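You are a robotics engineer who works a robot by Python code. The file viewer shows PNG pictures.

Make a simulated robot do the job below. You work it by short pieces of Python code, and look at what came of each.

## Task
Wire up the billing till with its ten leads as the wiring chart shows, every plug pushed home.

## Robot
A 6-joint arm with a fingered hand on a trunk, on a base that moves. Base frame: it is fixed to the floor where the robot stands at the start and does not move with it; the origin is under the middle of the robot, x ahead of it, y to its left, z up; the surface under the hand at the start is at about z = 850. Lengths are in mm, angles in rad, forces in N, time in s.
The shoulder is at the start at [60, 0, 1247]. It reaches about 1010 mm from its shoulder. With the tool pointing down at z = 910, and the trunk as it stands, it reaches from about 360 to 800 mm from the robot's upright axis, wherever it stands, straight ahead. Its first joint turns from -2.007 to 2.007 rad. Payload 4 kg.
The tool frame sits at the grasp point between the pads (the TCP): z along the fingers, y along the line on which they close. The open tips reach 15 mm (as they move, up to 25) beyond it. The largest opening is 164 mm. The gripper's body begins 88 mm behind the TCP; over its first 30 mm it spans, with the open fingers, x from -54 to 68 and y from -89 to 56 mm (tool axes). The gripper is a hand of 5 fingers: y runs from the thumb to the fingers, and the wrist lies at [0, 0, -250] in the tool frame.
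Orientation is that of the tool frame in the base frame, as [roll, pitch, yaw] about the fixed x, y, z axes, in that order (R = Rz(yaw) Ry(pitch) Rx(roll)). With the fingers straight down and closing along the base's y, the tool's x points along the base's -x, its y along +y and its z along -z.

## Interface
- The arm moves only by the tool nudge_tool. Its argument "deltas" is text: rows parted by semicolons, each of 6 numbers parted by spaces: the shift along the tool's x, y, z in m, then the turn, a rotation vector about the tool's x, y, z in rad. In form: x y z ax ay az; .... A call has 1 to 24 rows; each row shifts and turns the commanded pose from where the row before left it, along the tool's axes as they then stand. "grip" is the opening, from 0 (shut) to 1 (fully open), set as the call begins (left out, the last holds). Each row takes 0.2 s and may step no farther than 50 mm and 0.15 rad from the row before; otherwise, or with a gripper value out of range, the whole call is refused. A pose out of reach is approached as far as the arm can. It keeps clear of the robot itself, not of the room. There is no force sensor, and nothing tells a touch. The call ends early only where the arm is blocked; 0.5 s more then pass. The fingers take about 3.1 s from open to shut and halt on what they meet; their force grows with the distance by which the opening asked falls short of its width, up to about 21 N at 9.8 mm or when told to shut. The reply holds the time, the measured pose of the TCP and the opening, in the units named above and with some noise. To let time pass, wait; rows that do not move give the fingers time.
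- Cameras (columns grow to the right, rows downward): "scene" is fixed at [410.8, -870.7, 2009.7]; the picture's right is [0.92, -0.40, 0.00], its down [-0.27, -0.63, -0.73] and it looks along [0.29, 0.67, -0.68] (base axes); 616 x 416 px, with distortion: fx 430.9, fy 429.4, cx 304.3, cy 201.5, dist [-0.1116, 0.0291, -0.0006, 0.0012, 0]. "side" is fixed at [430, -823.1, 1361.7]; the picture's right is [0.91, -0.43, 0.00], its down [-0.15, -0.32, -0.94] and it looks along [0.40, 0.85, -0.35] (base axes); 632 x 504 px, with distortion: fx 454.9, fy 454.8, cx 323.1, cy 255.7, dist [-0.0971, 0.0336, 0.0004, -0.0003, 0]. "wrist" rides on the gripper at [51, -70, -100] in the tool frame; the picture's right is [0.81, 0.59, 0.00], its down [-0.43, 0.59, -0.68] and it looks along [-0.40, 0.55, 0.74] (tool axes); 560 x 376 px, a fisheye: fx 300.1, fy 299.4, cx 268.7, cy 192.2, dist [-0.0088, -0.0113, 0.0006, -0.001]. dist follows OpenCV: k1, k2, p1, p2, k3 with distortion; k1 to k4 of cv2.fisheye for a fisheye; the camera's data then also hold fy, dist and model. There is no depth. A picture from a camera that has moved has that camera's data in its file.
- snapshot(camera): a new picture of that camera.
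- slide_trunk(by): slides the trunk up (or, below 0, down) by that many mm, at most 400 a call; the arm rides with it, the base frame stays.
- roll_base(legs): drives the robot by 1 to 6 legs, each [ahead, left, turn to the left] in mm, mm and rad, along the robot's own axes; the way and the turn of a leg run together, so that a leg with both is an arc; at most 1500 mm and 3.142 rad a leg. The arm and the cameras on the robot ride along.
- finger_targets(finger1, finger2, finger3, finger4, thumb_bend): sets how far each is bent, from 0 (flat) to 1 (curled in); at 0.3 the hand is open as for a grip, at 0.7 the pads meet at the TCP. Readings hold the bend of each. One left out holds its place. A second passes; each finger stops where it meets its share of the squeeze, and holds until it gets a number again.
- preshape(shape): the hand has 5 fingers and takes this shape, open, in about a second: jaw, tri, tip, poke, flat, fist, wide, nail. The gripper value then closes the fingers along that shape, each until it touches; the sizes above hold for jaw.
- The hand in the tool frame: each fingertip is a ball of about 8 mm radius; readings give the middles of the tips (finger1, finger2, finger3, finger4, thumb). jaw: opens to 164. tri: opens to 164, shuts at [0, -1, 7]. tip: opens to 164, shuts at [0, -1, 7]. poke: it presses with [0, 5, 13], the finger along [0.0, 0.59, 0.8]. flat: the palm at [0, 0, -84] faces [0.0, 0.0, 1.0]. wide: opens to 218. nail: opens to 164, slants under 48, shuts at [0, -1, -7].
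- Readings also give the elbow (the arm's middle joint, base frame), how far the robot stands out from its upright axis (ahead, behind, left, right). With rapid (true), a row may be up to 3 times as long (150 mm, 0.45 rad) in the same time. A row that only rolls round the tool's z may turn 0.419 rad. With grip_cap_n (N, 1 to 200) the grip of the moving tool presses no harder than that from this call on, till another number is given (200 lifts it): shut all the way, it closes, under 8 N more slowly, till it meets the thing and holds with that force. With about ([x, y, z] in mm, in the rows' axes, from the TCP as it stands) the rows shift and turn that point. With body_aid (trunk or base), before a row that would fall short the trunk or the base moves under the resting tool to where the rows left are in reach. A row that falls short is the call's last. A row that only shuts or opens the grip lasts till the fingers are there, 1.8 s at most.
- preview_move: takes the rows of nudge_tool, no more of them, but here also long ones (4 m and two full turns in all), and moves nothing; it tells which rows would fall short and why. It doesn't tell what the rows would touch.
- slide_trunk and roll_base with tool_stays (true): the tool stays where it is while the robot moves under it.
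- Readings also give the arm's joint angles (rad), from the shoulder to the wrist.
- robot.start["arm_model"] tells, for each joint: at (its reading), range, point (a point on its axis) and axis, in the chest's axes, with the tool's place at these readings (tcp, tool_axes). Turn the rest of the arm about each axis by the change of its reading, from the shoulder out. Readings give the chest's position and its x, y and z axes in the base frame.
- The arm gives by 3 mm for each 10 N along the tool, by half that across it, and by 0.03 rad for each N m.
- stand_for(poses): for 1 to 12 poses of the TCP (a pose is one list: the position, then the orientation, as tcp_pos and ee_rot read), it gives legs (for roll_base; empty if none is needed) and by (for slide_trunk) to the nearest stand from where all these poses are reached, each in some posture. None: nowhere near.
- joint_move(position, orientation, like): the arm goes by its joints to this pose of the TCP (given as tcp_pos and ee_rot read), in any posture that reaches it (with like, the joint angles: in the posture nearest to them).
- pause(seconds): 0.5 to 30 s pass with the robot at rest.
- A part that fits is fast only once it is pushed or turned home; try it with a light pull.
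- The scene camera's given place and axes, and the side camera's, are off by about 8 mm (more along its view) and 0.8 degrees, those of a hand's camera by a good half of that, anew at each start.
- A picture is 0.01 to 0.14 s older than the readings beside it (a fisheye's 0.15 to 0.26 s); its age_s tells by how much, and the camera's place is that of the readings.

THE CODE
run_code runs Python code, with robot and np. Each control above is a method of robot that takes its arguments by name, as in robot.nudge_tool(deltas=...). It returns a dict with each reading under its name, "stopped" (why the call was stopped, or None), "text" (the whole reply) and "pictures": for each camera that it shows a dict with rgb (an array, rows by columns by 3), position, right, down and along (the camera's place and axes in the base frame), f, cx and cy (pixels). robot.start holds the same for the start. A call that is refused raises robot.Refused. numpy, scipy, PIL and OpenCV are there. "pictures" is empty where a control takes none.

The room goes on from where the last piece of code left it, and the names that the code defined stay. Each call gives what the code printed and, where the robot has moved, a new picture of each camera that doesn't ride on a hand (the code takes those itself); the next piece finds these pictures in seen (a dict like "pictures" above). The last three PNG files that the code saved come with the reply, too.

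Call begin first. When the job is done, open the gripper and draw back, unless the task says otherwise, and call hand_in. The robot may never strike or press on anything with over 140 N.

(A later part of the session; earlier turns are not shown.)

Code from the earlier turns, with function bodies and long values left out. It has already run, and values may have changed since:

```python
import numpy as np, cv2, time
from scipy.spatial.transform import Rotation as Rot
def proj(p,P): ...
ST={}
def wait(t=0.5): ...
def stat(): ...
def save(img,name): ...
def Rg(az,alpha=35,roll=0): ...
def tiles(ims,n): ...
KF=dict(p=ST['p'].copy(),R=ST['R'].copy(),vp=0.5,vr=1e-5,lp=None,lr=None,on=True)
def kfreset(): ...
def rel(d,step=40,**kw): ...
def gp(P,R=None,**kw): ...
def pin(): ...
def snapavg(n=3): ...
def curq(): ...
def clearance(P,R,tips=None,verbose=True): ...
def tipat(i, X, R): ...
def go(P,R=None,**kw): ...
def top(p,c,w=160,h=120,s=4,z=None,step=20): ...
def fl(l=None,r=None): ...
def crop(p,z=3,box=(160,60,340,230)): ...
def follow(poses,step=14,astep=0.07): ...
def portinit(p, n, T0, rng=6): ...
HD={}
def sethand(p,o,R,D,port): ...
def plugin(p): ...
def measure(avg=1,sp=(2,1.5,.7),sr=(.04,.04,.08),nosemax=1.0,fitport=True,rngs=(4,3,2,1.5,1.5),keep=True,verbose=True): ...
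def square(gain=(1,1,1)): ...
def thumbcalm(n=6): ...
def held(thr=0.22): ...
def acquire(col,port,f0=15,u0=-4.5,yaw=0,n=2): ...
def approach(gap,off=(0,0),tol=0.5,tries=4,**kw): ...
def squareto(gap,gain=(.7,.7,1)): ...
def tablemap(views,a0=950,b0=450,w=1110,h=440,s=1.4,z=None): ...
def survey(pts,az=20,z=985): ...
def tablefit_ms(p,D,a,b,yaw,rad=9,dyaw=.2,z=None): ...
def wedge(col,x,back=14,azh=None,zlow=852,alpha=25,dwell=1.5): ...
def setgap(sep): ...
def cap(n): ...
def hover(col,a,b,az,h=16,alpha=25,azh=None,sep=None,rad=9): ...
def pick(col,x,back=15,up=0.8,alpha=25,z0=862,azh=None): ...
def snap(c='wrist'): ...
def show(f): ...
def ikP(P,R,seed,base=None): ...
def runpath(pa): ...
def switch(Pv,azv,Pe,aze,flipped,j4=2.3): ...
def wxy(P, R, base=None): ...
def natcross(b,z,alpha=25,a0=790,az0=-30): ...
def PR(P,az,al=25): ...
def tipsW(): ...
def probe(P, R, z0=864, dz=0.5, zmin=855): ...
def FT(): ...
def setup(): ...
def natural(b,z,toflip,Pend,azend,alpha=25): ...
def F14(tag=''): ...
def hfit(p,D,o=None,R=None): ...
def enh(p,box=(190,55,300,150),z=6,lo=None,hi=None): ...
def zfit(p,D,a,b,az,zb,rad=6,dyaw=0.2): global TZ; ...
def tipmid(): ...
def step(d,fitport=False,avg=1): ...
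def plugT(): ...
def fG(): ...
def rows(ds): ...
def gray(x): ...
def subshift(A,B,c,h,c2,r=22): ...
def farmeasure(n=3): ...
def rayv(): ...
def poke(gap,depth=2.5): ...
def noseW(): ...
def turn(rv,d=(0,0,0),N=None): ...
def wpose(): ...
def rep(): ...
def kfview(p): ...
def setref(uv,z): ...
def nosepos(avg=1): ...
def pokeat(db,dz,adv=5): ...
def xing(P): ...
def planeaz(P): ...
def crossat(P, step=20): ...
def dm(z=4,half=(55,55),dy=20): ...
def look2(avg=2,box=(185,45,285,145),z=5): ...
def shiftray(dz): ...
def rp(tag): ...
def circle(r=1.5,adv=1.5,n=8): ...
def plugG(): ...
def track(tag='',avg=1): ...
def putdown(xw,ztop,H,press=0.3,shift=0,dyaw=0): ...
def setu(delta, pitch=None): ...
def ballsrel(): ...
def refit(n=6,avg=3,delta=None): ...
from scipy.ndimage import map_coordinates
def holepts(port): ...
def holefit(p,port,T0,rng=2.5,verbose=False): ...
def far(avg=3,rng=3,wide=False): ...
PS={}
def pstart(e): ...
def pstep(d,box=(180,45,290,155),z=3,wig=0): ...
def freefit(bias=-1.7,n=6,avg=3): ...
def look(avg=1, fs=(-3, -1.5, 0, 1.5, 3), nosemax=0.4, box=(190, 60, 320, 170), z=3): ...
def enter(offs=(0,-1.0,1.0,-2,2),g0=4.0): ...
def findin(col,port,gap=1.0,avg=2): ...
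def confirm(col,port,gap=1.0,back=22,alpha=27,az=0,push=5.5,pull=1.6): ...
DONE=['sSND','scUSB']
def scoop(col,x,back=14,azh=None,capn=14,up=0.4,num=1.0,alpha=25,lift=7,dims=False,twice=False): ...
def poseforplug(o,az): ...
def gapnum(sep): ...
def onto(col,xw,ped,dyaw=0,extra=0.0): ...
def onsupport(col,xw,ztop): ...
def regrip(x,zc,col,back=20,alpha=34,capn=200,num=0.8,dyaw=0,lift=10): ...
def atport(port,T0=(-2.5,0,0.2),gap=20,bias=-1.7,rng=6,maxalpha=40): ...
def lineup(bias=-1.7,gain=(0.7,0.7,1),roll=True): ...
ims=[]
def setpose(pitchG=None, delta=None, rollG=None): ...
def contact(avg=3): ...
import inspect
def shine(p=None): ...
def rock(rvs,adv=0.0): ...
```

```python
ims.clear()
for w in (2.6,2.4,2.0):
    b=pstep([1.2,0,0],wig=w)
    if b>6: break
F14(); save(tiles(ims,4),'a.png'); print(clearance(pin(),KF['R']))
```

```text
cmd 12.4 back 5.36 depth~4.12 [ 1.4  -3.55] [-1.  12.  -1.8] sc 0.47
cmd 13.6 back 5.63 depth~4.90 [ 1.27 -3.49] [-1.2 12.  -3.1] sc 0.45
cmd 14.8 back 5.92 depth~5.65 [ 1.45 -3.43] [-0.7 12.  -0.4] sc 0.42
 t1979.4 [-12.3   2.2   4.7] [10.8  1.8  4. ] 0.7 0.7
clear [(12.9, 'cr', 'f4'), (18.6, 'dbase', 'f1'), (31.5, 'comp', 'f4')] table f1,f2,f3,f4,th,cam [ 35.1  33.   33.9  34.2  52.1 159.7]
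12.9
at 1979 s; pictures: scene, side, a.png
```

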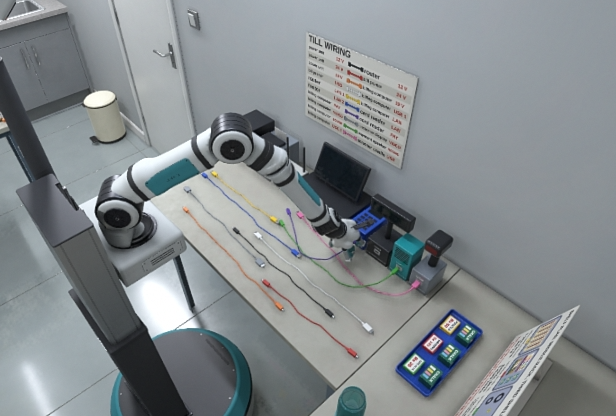

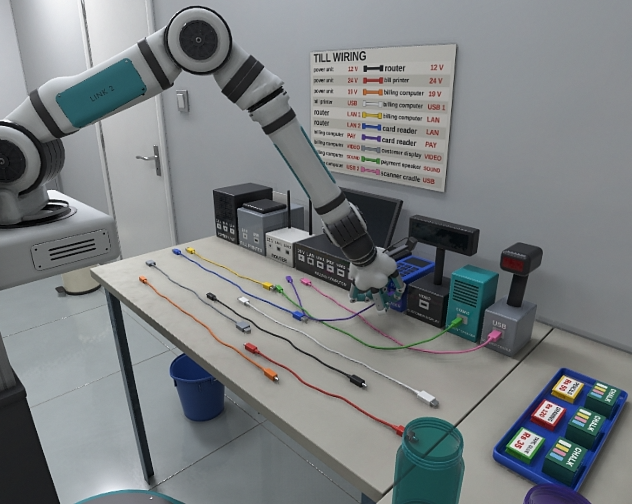

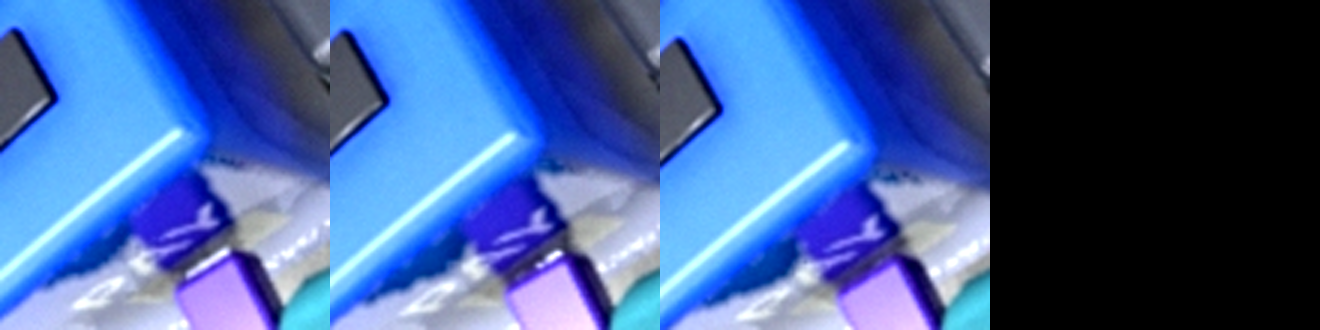

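```python
ims.clear()
for w in (2.0,1.6):
    b=pstep([0.9,0,0],wig=w,box=(195,95,275,175),z=5)
F14(); save(tiles(ims,4),'a.png')
```

```text
cmd 15.7 back 6.28 depth~6.00 [ 1.9  -3.36] [-0.4 12.   0.9] sc 0.41
cmd 16.6 back 6.64 depth~6.34 [ 1.6  -3.28] [-0.4 12.   0.9] sc 0.42
 t1985.1 [-11.8   1.8   4.4] [12.2  1.5  4.9] 0.7 0.7
at 1985 s; pictures: scene, side, a.png
```

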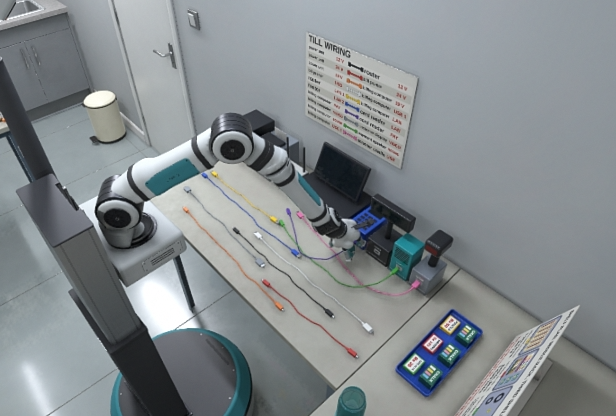

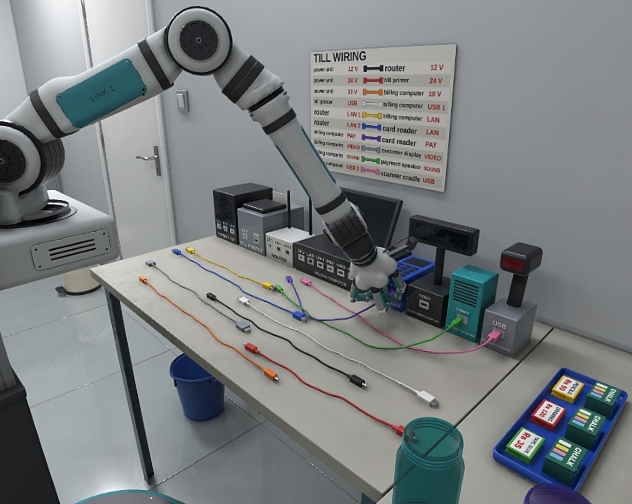

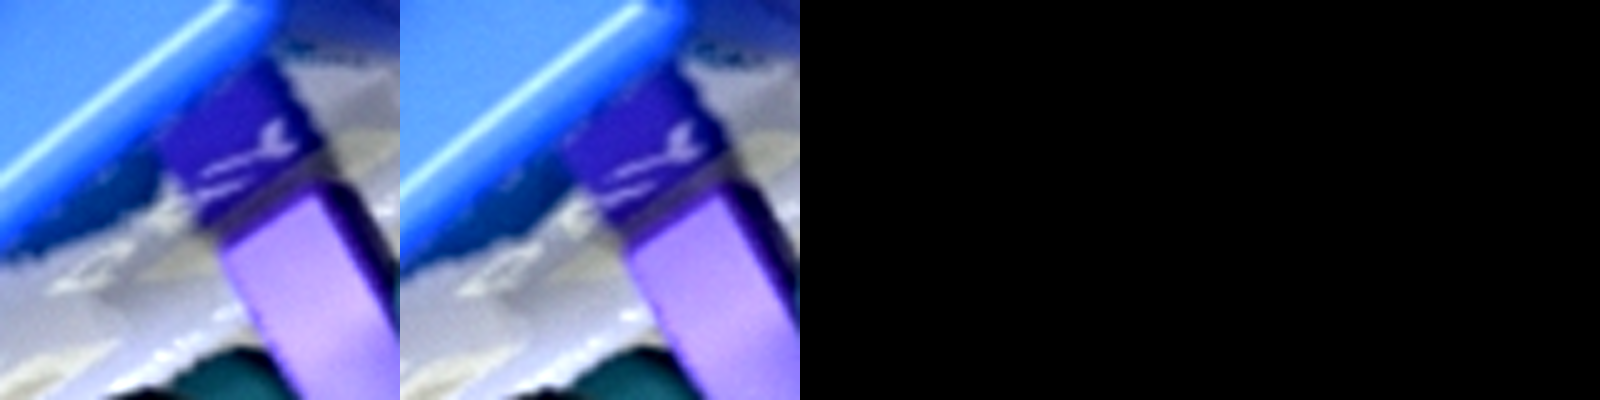

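```python
ims.clear(); bx=(195,85,285,175)
pstep([-4.5,0,0],box=bx,z=4); F14(); pstep([-2.5,0,0],box=bx,z=4); F14(); pstep([-2.0,0,0],box=bx,z=4); F14();  pstep([-1.5,0,0],box=bx,z=4); F14()
save(tiles(ims,4),'a.png')
```

```text
cmd 12.1 back 4.54 depth~5.09 [ 1.62 -3.73] [-0.2 12.   1.5] sc 0.37
 t1986.4 [-11.7  -0.2   5.1] [11.2  0.9  6.1] 0.69 0.69
cmd 9.6 back 2.91 depth~5.12 [ 1.69 -4.08] [-0.4 12.   0.9] sc 0.39
 t1987.7 [-12.1  -1.3   5.1] [12.1 -1.3  5.3] 0.69 0.69
cmd 7.6 back 1.80 depth~4.84 [ 2.12 -4.31] [-0.4 12.   0.6] sc 0.40
 t1988.8 [-11.7  -1.6   5.2] [11.9 -1.9  6.1] 0.69 0.69
cmd 6.1 back 0.33 depth~5.62 [ 2.18 -4.63] [-0.5 12.   0.1] sc 0.42
 t1990.0 [-11.9  -3.2   6.2] [11.6 -2.6  5.7] 0.68 0.68
at 1990 s; pictures: scene, side, a.png
```

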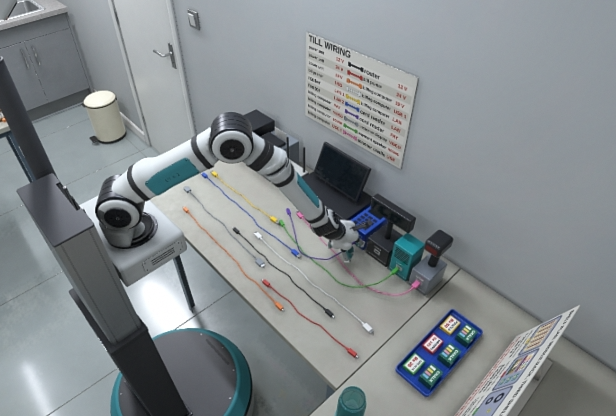

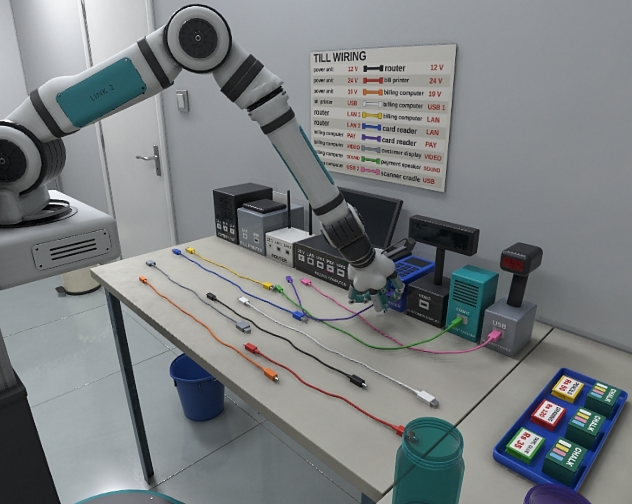

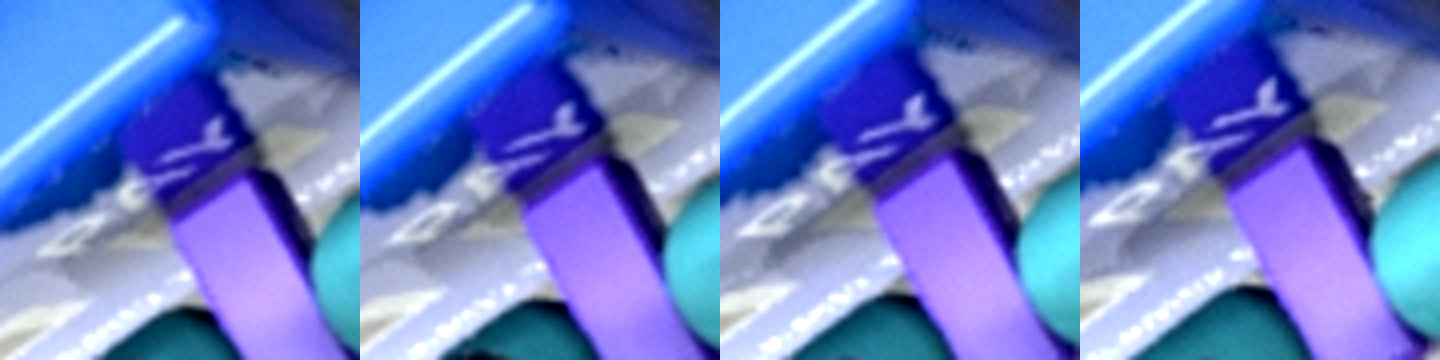

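```python
ims.clear()
pstep([-2.2,0,0],box=bx,z=4); F14(); pstep([2.6,0,0],box=bx,z=4); ims.pop()
cap(14); fl(0.652,0.652); wait(1); ims.append(enh(snap(),box=bx,z=4)); rel([-14,0,0],step=4); rel([-12,0,25],step=10); KF['on']=True; wait(); kfreset(); p=snapavg(2); ims.append(enh(p,box=(170,20,290,140),z=3))
DONE.append('purpleR'); print(DONE); save(tiles(ims,4),'a.png'); stat()
```

```text
cmd 3.9 back -1.02 depth~5.51 [ 2.12 -4.91] [-0.6 12.  -0.3] sc 0.43
 t1991.1 [-11.9  -3.8   6.7] [12.  -4.1  5.9] 0.68 0.68
cmd 6.5 back -0.26 depth~6.93 [ 2.11 -4.75] [-0.5 12.   0.1] sc 0.42
['sSND', 'scUSB', 'purpleR']
t 1997.6 p [ 881.28 -345.73  924.9 ] z [ 0.61 -0.02 -0.79] y [-0.79  0.02 -0.61] q [0.656, 0.86, 0.0, 1.758, 1.688, 0.353, 0.955] base [239.47 -33.14   0.03] chest 1255.0
at 1998 s; pictures: scene, side, a.png
```

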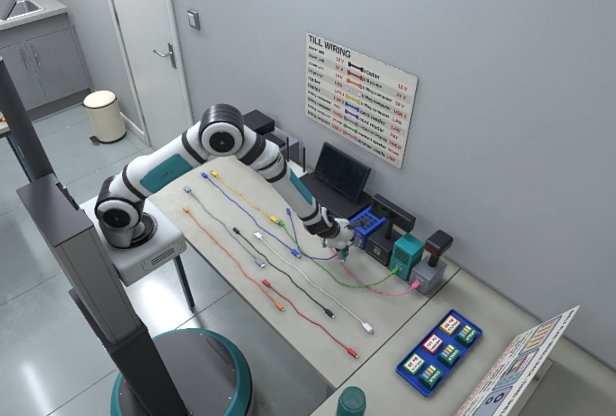

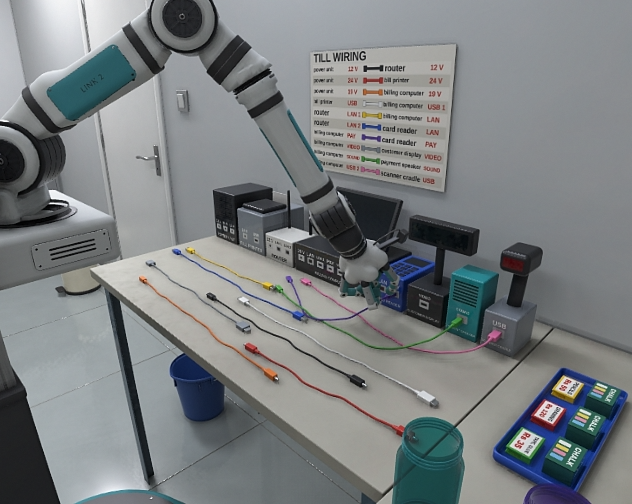

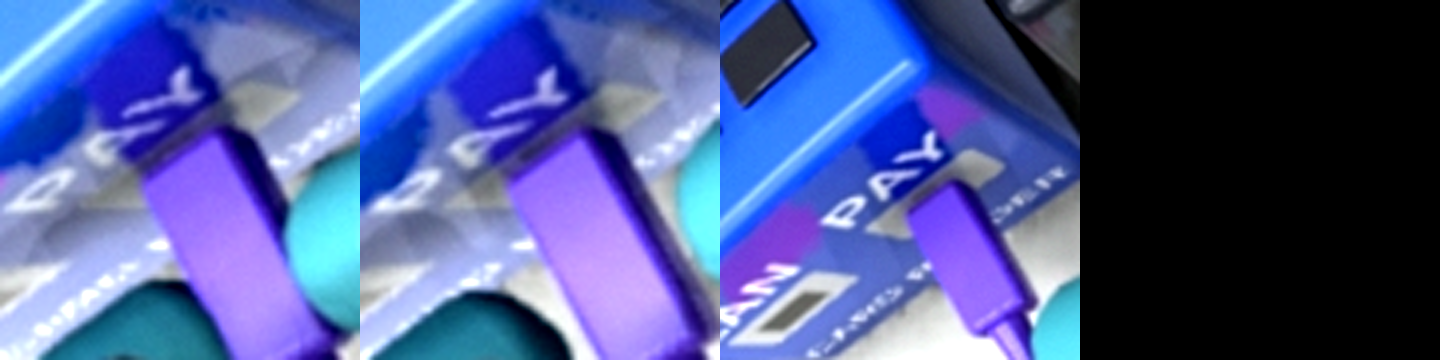

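```python
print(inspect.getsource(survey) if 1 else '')
go([840,-330,985],Rg(15,25,0)); V=[]
for P in ([815,-200,985],[800,-60,985]):
    go(P,Rg(25,25,0)); wait(); V.append(kfview(snapavg(2))); print(curq())
save(tablemap(V,a0=950,b0=120,w=520,h=330,s=2.4),'a.png')
```

```text
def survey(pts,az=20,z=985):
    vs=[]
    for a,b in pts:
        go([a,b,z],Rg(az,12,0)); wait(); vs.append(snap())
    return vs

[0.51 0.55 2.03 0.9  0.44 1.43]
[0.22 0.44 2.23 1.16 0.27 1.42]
at 2003 s; pictures: scene, side, a.png
```

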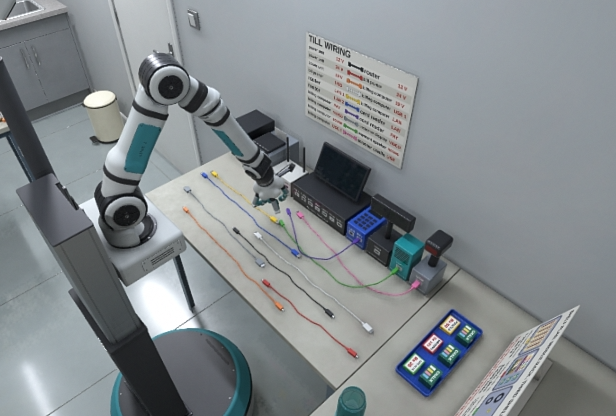

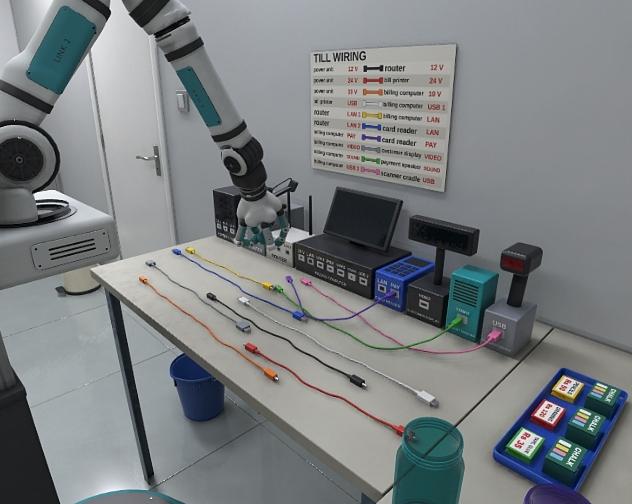

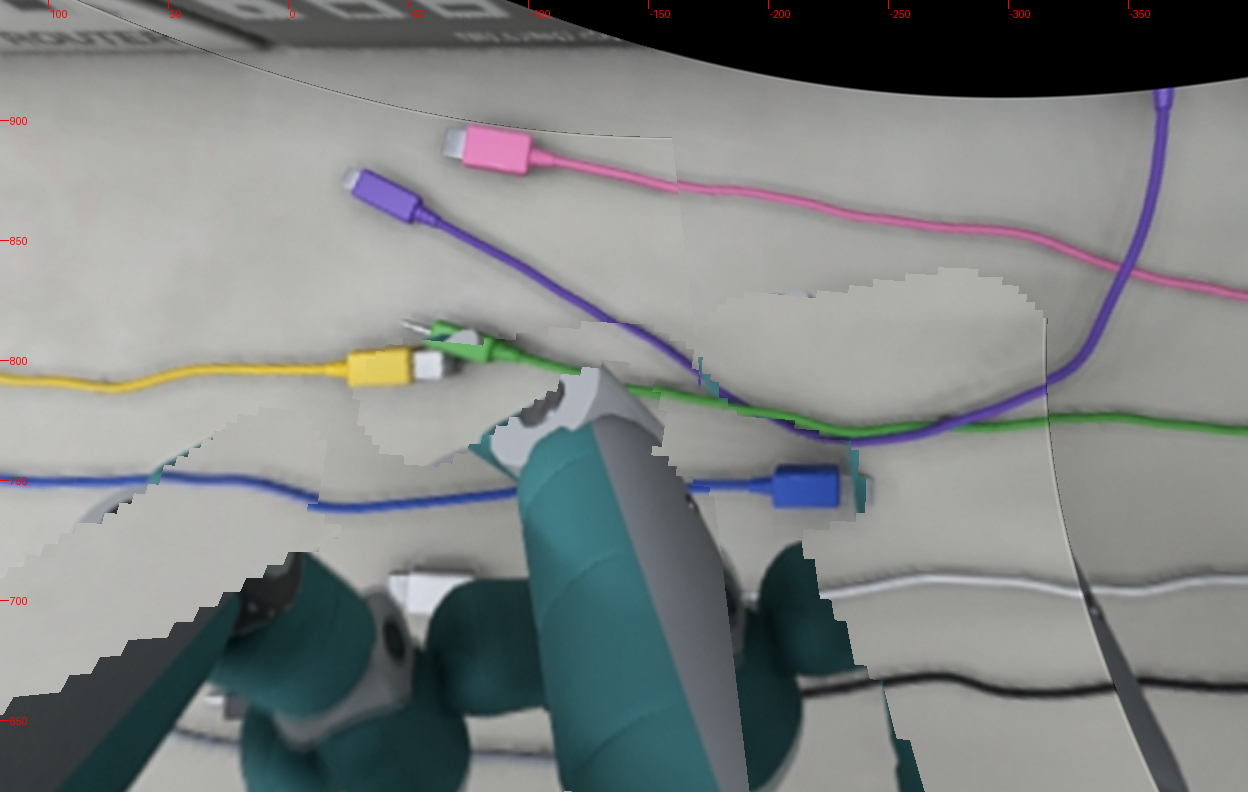

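```python
def clr(a,b,az,back=14,al=25,z=860.5):
    P=np.array([a,b,z])-back*np.array([np.cos(np.radians(az)),np.sin(np.radians(az)),0]); return round(float(clearance(P,Rg(az,al,0),verbose=False)),1)
for a,b,az in [(891,-73,82),(891,-73,70),(885,-75,60),(880,-78,55),(875,-80,50),(870,-80,60),(874,-30,64),(874,-30,55),(812,-60,75)]:
    print(a,b,az,[clr(a,b,az,al=al) for al in (15,25,33)])
for az in (0,20,35,50):
    for i in (0,3):
        R=Rg(az,25,0); P=tipat(i,[897,-122,861.5],R); print(az,i,P.round(0),clearance(P,R,verbose=False).round(1),ikP(P,R,curq()))
print(np.array(ST['r']['fingertips']).round(1))
```

```text
891 -73 82 [-11.0, -10.4, -9.5]
891 -73 70 [-5.9, -3.2, -1.2]
885 -75 60 [6.0, 10.0, 13.0]
880 -78 55 [14.4, 18.9, 22.5]
875 -80 50 [23.0, 28.1, 32.1]
870 -80 60 [21.0, 25.0, 28.0]
874 -30 64 [14.5, 18.0, 20.6]
874 -30 55 [20.4, 24.9, 28.5]
812 -60 75 [66.9, 72.6, 74.2]
0 0 [ 896. -105.  862.] 32.0 [0.18 0.89 1.86 2.06 0.07 0.95]
0 3 [ 896. -140.  862.] 31.9 [0.25 0.89 1.84 1.76 0.09 1.19]
20 0 [ 890. -107.  862.] 27.5 [0.26 0.9  1.83 1.4  0.23 1.22]
20 3 [ 902. -139.  862.] 15.6 [0.32 0.92 1.76 1.21 0.27 1.35]
35 0 [ 886. -109.  862.] 18.8 [0.31 0.92 1.77 1.13 0.37 1.2 ]
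35 3 [ 906. -137.  862.] -1.0 [0.35 0.96 1.67 0.99 0.41 1.31]
50 0 [ 883. -112.  862.] 10.9 [0.35 0.96 1.69 0.92 0.51 1.13]
50 3 [ 910. -134.  862.] -11.0 [0.37 1.01 1.56 0.82 0.57 1.23]
[[ 16.9  -6.1   6.6]
 [ 15.4  22.5 -31.4]
 [-16.5  21.5 -32.6]
 [-17.5  -5.8   7. ]
 [ -0.1  28.9 -40. ]]
at 2003 s; pictures: none, as the robot has not moved
```

```python
def rake2(i,X0,ds,az,al=25,zt=861.3,step=3):
    R=Rg(az,al,0); P=tipat(i,[X0[0],X0[1],zt],R); c=clearance(P,R,verbose=False); print('clear %.1f'%c,ikP(P,R,curq()))
    if c<3: raise RuntimeError('clear')
    go(P+[0,0,25],R,fix=1); gp(P+[0,0,5],R,step=8); gp(P,R); wait(); p0=snap()
    for dd in np.atleast_2d(ds): rel([dd[0],dd[1],0],step=step)
    wait(); p1=snap(); u=np.r_[dd,0]/np.linalg.norm(dd); rel(-2*u); rel([0,0,25],step=10); return p0,p1
p0,p1=rake2(3,[899,-108],[[-25,2]],15)
go([835,-105,940],Rg(40,25,0)); wait(); p=kfview(snapavg(2))
save(tiles([cv2.resize(crop(p0,2),(420,400)),cv2.resize(crop(p1,2),(420,400)),top(p,[860,-80],140,133,3)[:400,:420]],3),'a.png')
```

```text
clear 19.4 [0.28 0.91 1.79 1.33 0.21 1.35]
Traceback (most recent call last):
  File "code215", line 9, in <module>
    save(tiles([cv2.resize(crop(p0,2),(420,400)),cv2.resize(crop(p1,2),(420,400)),top(p,[860,-80],140,133,3)[:400,:420]],3),'a.png')
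         ~~~~~^^^^^^^^^^^^^^^^^^^^^^^^^^^^^^^^^^^^^^^^^^^^^^^^^^^^^^^^^^^^^^^^^^^^^^^^^^^^^^^^^^^^^^^^^^^^^^^^^^^^^^^^^^^^^
ValueError: all the input array dimensions except for the concatenation axis must match exactly, but along dimension 0, the array at index 0 has size 400 and the array at index 2 has size 399
at 2015 s; pictures: scene, side
```

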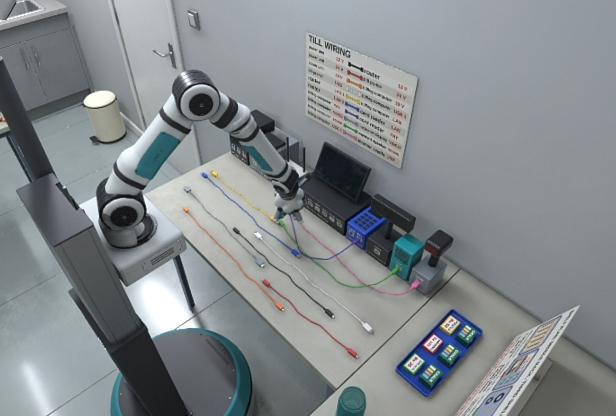

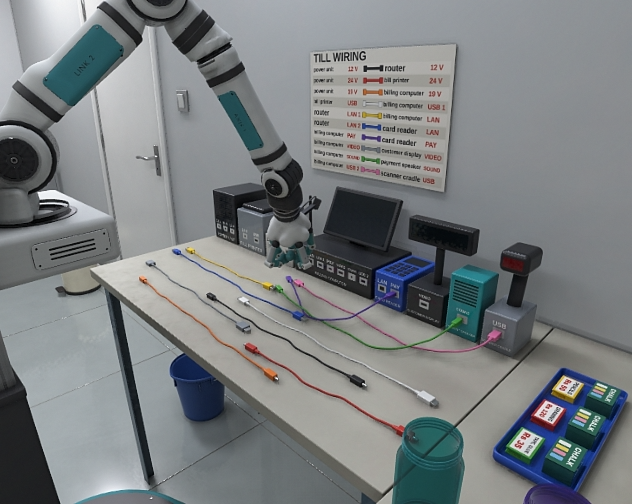

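```python
def tl(L,n=4,h=380):
    L=[cv2.resize(i,(int(round(i.shape[1]*h/i.shape[0])),h),interpolation=cv2.INTER_CUBIC if i.shape[0]<h else cv2.INTER_AREA) for i in L]
    R_=[np.hstack(L[k:k+n]) for k in range(0,len(L),n)]; w=max(r.shape[1] for r in R_)
    return np.vstack([np.pad(r,((0,0),(0,w-r.shape[1]),(0,0))) for r in R_])
save(tl([crop(p0,2),crop(p1,2),top(p,[860,-80],140,133,3)]),'a.png')
```

```text
at 2015 s; pictures: a.png
```

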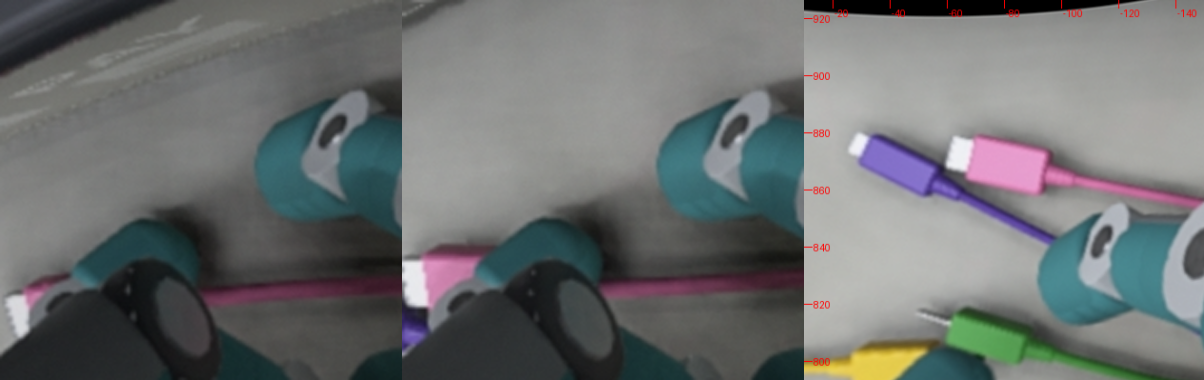

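```python
p0,p1=rake2(3,[850,-103],[[-21,2]],15,zt=860.8)
go([825,-115,945],Rg(45,25,0)); wait(); p=kfview(snapavg(2))
save(tl([crop(p0,2),crop(p1,2),top(p,[850,-80],150,133,3)]),'a.png')
```

```text
clear 62.2 [0.29 0.84 1.96 1.77 0.21 0.89]
at 2025 s; pictures: scene, side, a.png
```

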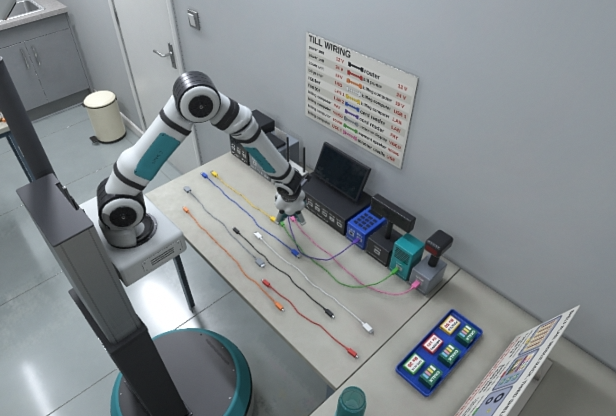

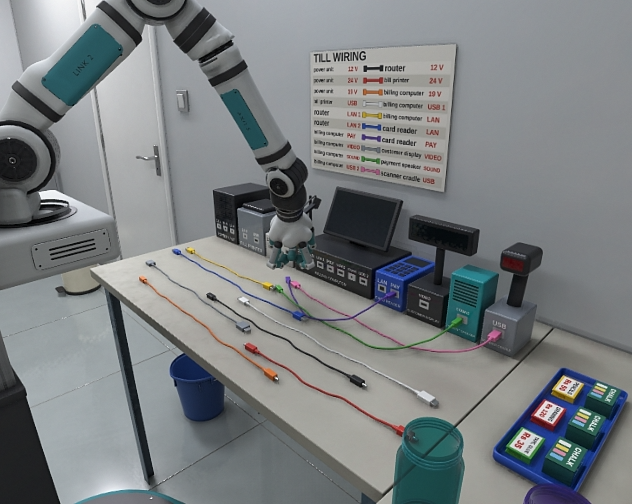

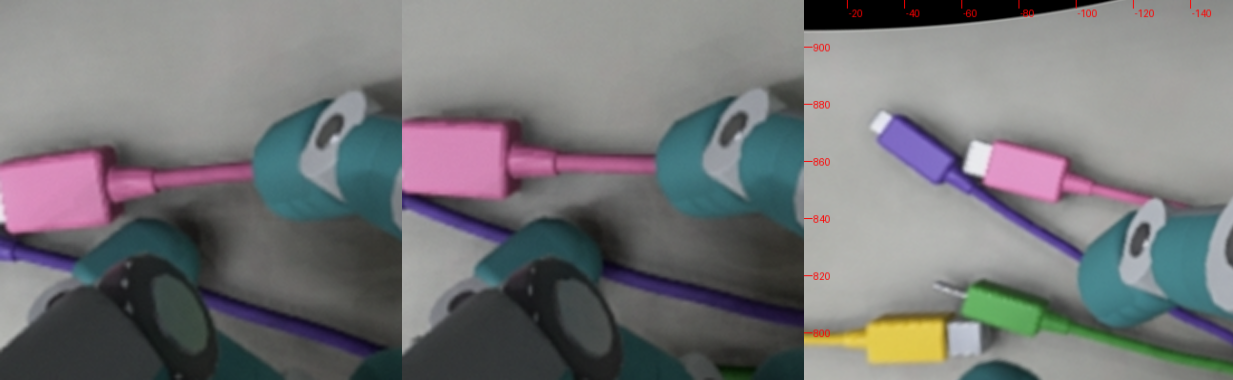

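```python
p0,p1=rake2(0,[880,-47],[[-27,3]],35,zt=861.0)
go([825,-115,945],Rg(45,25,0)); wait(); p=kfview(snapavg(2))
save(tl([crop(p0,2),crop(p1,2),top(p,[850,-80],150,133,3)]),'a.png')
```

```text
clear 35.8 [0.17 0.87 1.88 1.39 0.3  1.06]
at 2036 s; pictures: scene, side, a.png
```

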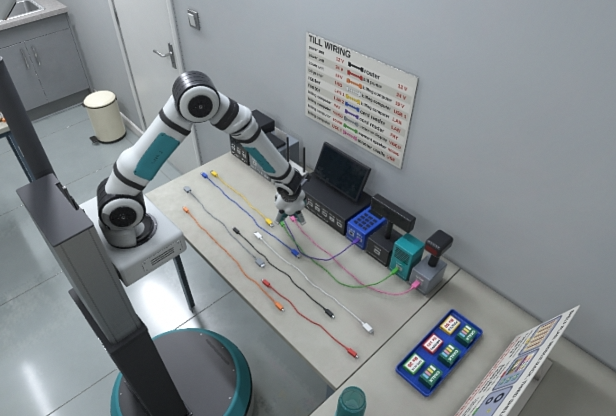

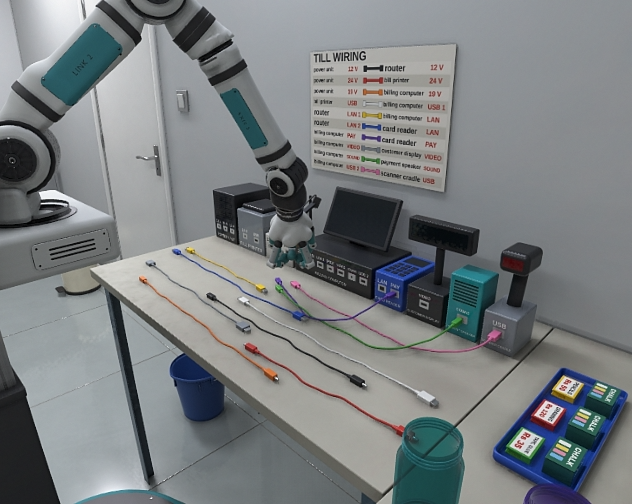

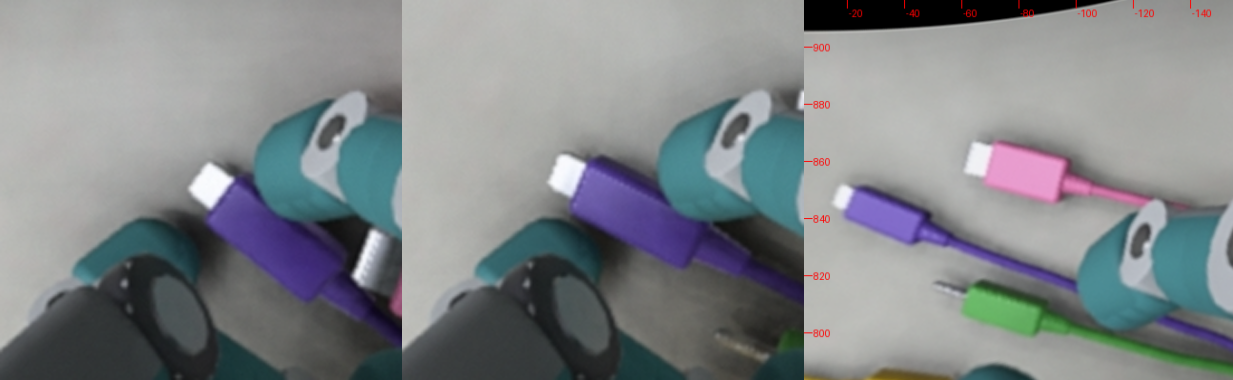

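```python
pg,xg,img=hover('green',812,-61,76,h=22,sep=37)
pp,xp,imp=hover('pink',859,-69,78)
save(tl([img,imp,crop(pp,2)]),'a.png'); print(curq(), clr(xp[0],xp[1],np.degrees(xp[2])))
```

```text
gap 0.647 [  5.6 -19.    6.    6.3  18.9   7.3]
plug [812.38 -61.81] 72.2890756656114 score 0.58
gap 0.647 [  6.2 -20.5   5.6   6.3  18.9   7.1]
plug [862.45 -67.73] 74.57587008795127 score 0.55
[0.35 0.96 1.61 0.67 0.74 0.92] 21.4
at 2046 s; pictures: scene, side, a.png
```

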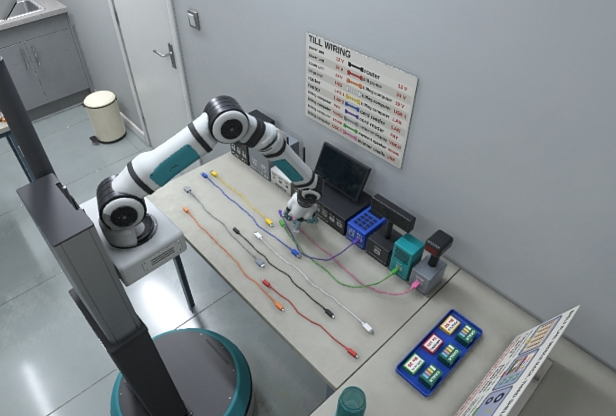

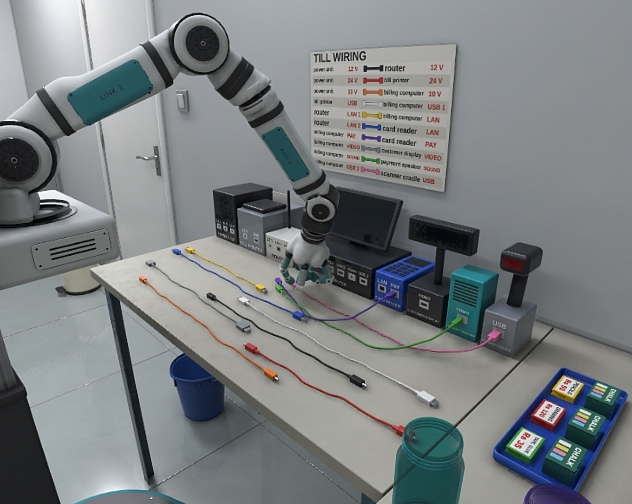

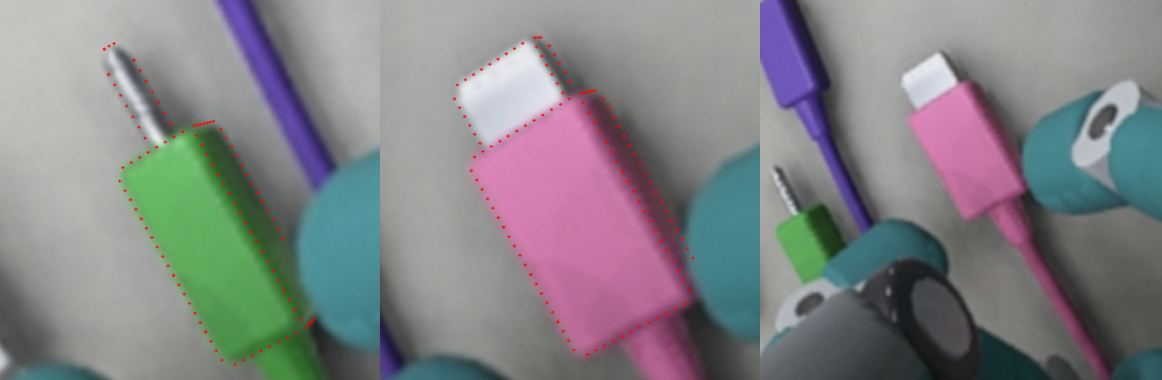

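```python
ims.clear(); im1=scoop('pink',xp,back=15,lift=12)
try:
    assert HD['score']>0.2
    xs,zc,im2=onto('pink',xg,'green'); L=[im1]+ims+[im2]
except Exception as ex:
    print('EX',ex); L=[im1]+ims
save(tl(L,5,300),'a.png')
```

```text
touch at 860.5 read 859.8 [1.2 1.4 0.7 0.  0.  0. ]
[  7.1 -19.7   7.1   7.5  19.3   6.5]
front centre rel pinch (f,l,u) [12.79  2.37 -3.52] roll,pitch(down+),yaw [ 0.11 -0.16 -0.08]
light t2055.7 [-16.   -4.8   7.1] [16.3 -5.   6.7] 0.66 0.66
curl t2058.0 [-14.4  -3.9   6.3] [14.6 -4.2  5.6] 0.67 0.67
lift t2059.6 [-14.4  -3.9   6.3] [14.6 -4.2  5.6] 0.67 0.67
(array([10.41,  1.28, -4.87]), array([-3.3,  2.3,  0.2])) balls [-11.5  -1.6   4. ] sc 0.55
above (array([10.36,  1.46, -4.88]), array([-3.3,  2.3,  1.2])) sc 0.62
down (array([10.87,  1.89, -4.92]), array([-3.3,  2.3,  0.3])) sc 0.53
[811.   -72.65 872.01] [810.59 -72.29 870.64]
open t2068.4 [-16.5  -5.2   6.5] [17.2 -5.8  6.6] 0.65 0.65
on support [806.7 -65.7] 92.6 sc 0.38 | free [808.4 -66.3 869.3] [ 4.1  5.3 92.3] zc 870.9 nominal 866.1 sc 0.43
at 2069 s; pictures: scene, side, a.png
```

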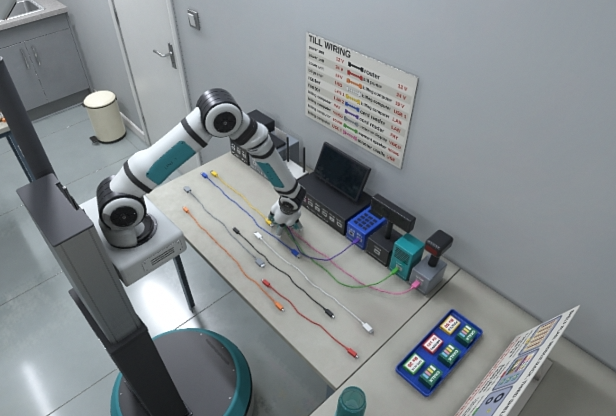

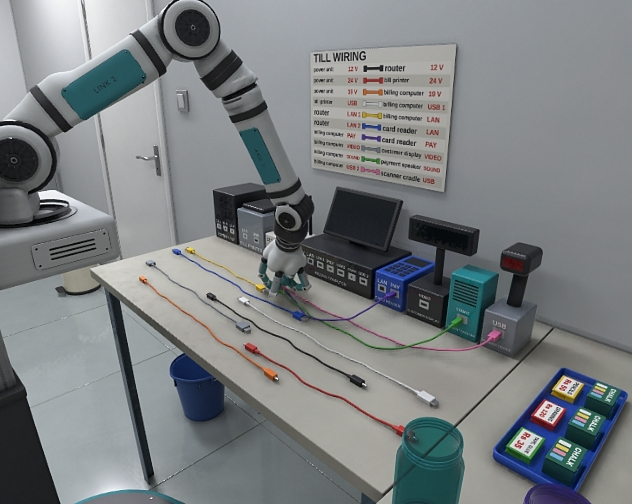

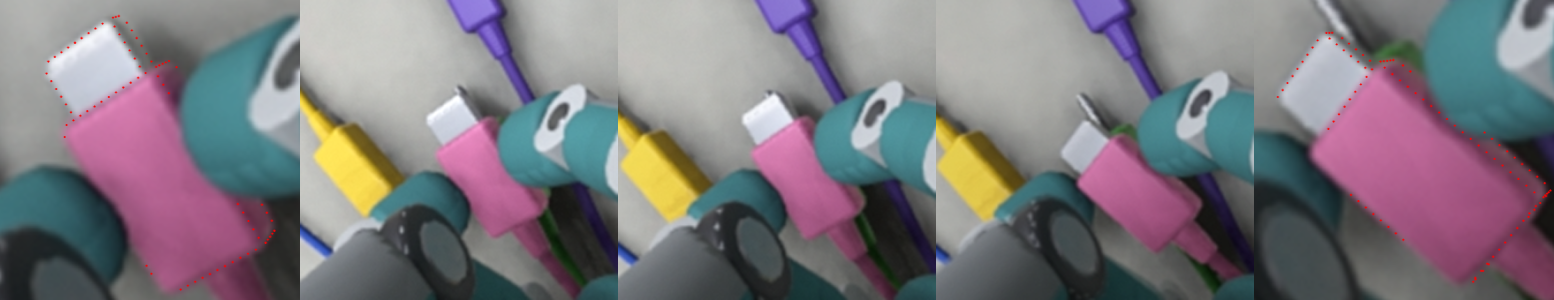

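```python
v=gapnum(38); fl(v,v); wait(1)
xs,zc,im2=onsupport('pink',xs,862.3)
xs2,zc2,im3=onsupport('pink',xs,863.3)
save(tl([im2,im3]),'a.png')
```

```text
on support [806.6 -65.8] 92.8 sc 0.38 | free [808.8 -66.3 869.4] [-3.1  4.6 90.3] zc 870.8 nominal 866.1 sc 0.53
on support [807.  -65.9] 92.7 sc 0.40 | free [808.9 -66.3 869.5] [-2.9  4.7 90.3] zc 870.9 nominal 867.1 sc 0.55
at 2073 s; pictures: scene, side, a.png
```

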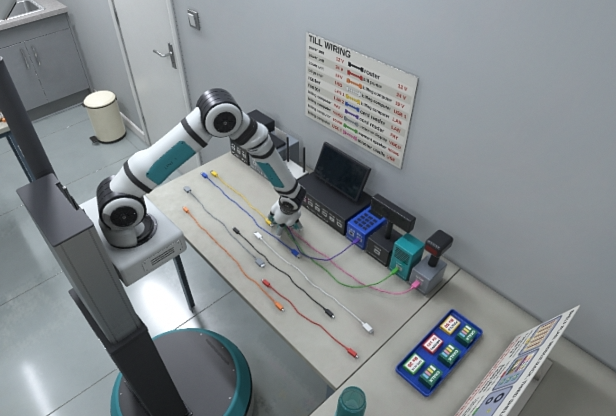

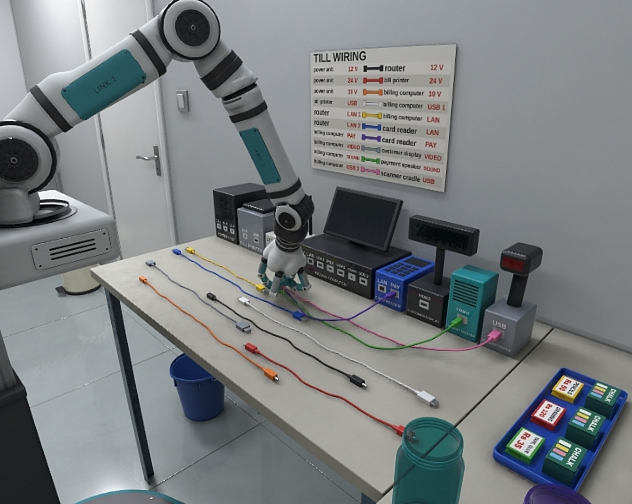

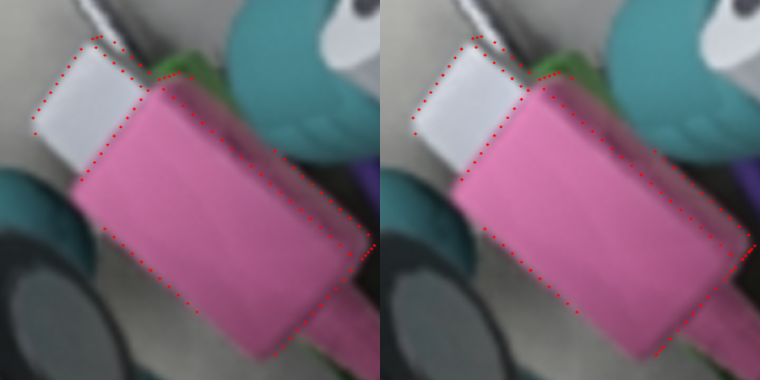

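```python
im=regrip(np.array([808.3,-66.2,np.radians(91)]),868.2,'pink',back=20,alpha=33)
save(im,'a.png'); print(curq())
```

```text
down t2075.6 [-19.2  -5.6   7.1] [18.1 -7.3  6.5] 0.64 0.64
light t2078.6 [-14.1  -5.3   8.2] [15.4 -4.6  7. ] 0.66 0.65
sq t2080.9 [-14.3  -3.5   6.8] [15.2 -2.9  5.9] 0.67 0.67
lift t2086.0 [-13.6  -1.7   5.2] [15.2 -2.   6.5] 0.67 0.67
(array([15.29,  1.64, -4.03]), array([-0.1, 15.4,  2.5])) balls [-18.4  -1.6  -2.1] sc 0.54
[0.4  0.97 1.65 0.71 0.9  0.63]
at 2086 s; pictures: scene, side, a.png
```

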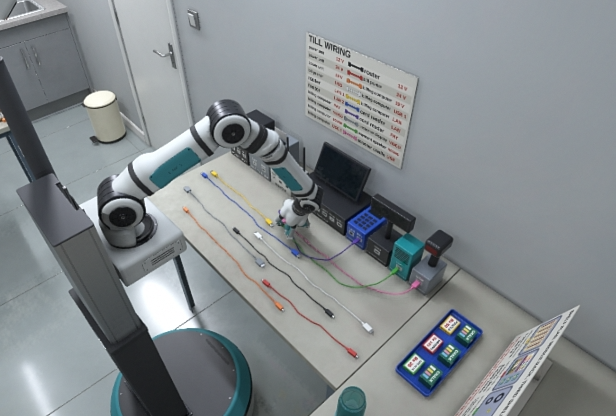

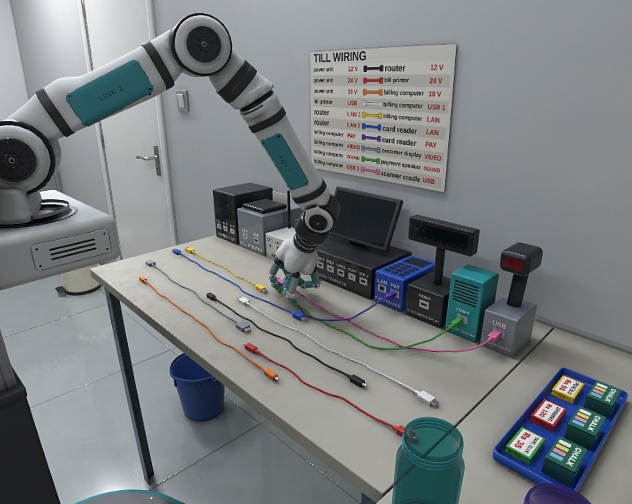

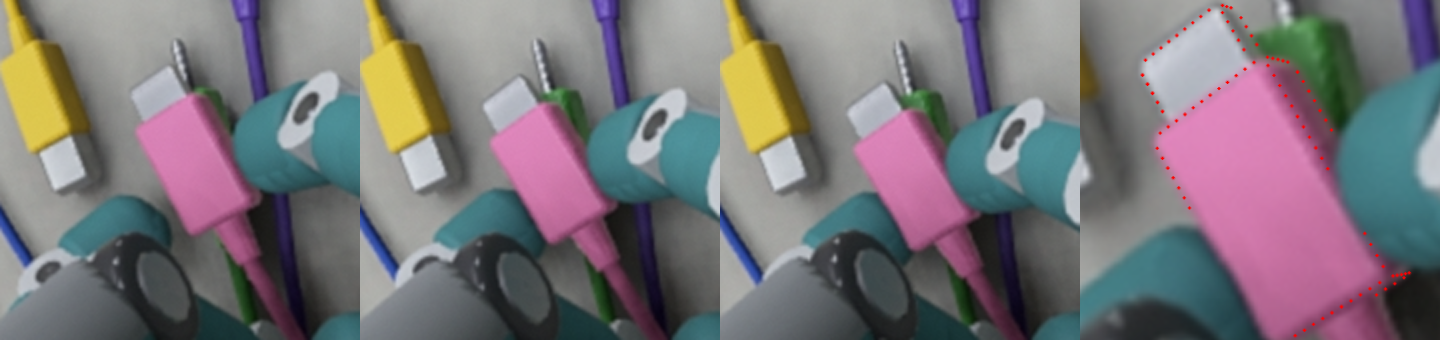

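```python
ims.clear(); P0=pin()
follow([PR([P0[0],P0[1]-5,905],88,33),PR([825,-140,912],55,36),PR([850,-215,908],18,38),PR([865,-245,902],2,39)],step=14); wait(); track('carried')
e=atport('cUSB2',T0=(-2.5,0.5,0.2),gap=20); L=[ims[0],HD['im']]
save(tl(L),'a.png')
```

```text
carried (array([15.61,  1.45, -4.12]), array([-0.4, 15.4,  1.5])) sc 0.41
clear at home 10.2 [0.5  0.87 1.91 2.36 0.4  0.39]
free (array([15.54,  1.61, -4.74]), array([-2.2, 16.1,  0.6])) balls [-18.4  -2.6  -1.7] world [-2.4  1.1 -0.9] sc 0.42
far: nose-port [-18.03   1.38  -2.57] T [-4.2  0.2  0.2] hole 0.53 edge-hole [ 0.1 -0.5] rpy [-2.4  1.1 -0.8] sc 0.40
at 2097 s; pictures: scene, side, a.png
```

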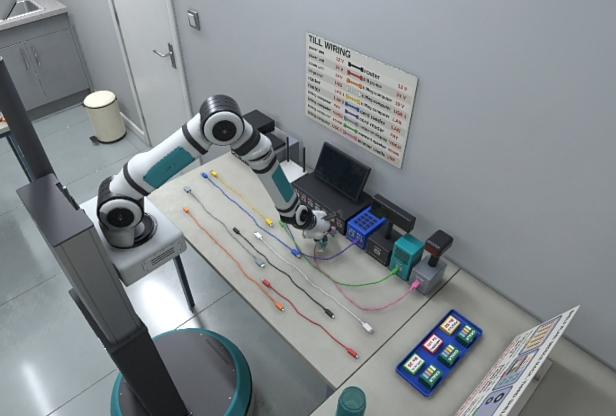

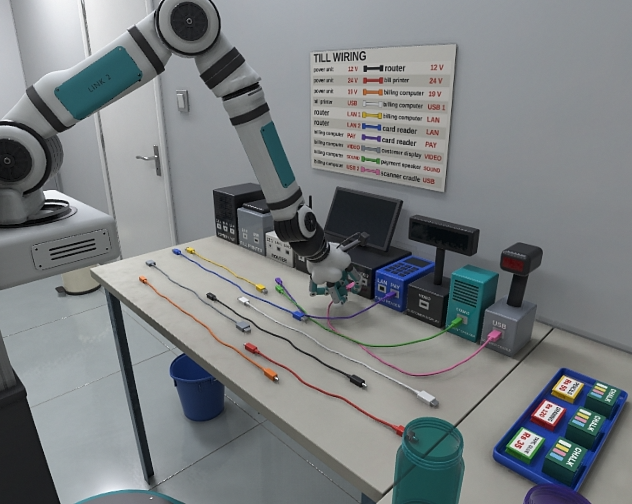

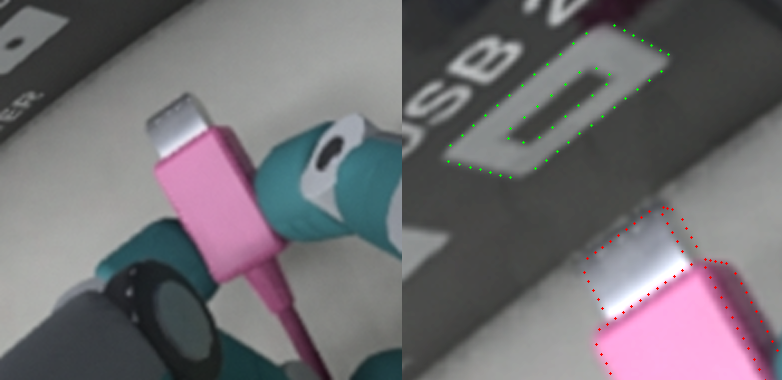

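```python
L=lineup(gain=(0.5,0.7,1)); e=HD['err']; rel([max(-e[0]-8,2),-e[1],-e[2]],step=3); wait(); e=far(rng=1.5); L.append(HD['im']); print(fG(),ballsrel())
save(tl(L),'a.png')
```

```text
free (array([15.56,  1.48, -4.11]), array([-1.6, 14. ,  1.5])) balls [-18.3  -2.3  -1.7] world [-0.7 -1.7  0.8] sc 0.48
far: nose-port [-15.86  -1.     1.  ] T [-4.5  1.1  0.2] hole 0.52 edge-hole [ 0.2 -0.8] rpy [-0.7 -1.7 -0.1] sc 0.45
far: nose-port [-13.21   0.85   0.13] T [-4.3  0.2  0.2] hole 0.50 edge-hole [ 0.1 -0.4] rpy [-0.7 -1.7  0.1] sc 0.47
far: nose-port [-8.66 -0.79 -0.16] T [-3.4  1.   0.2] hole 0.42 edge-hole [ 0.1 -0.7] rpy [-0.7 -1.7  0.2] sc 0.42
(array([15.69,  2.23, -5.93]), array([-1.7, 14. ,  0.9])) [-18.9  -3.2   0. ]
at 2105 s; pictures: scene, side, a.png
```

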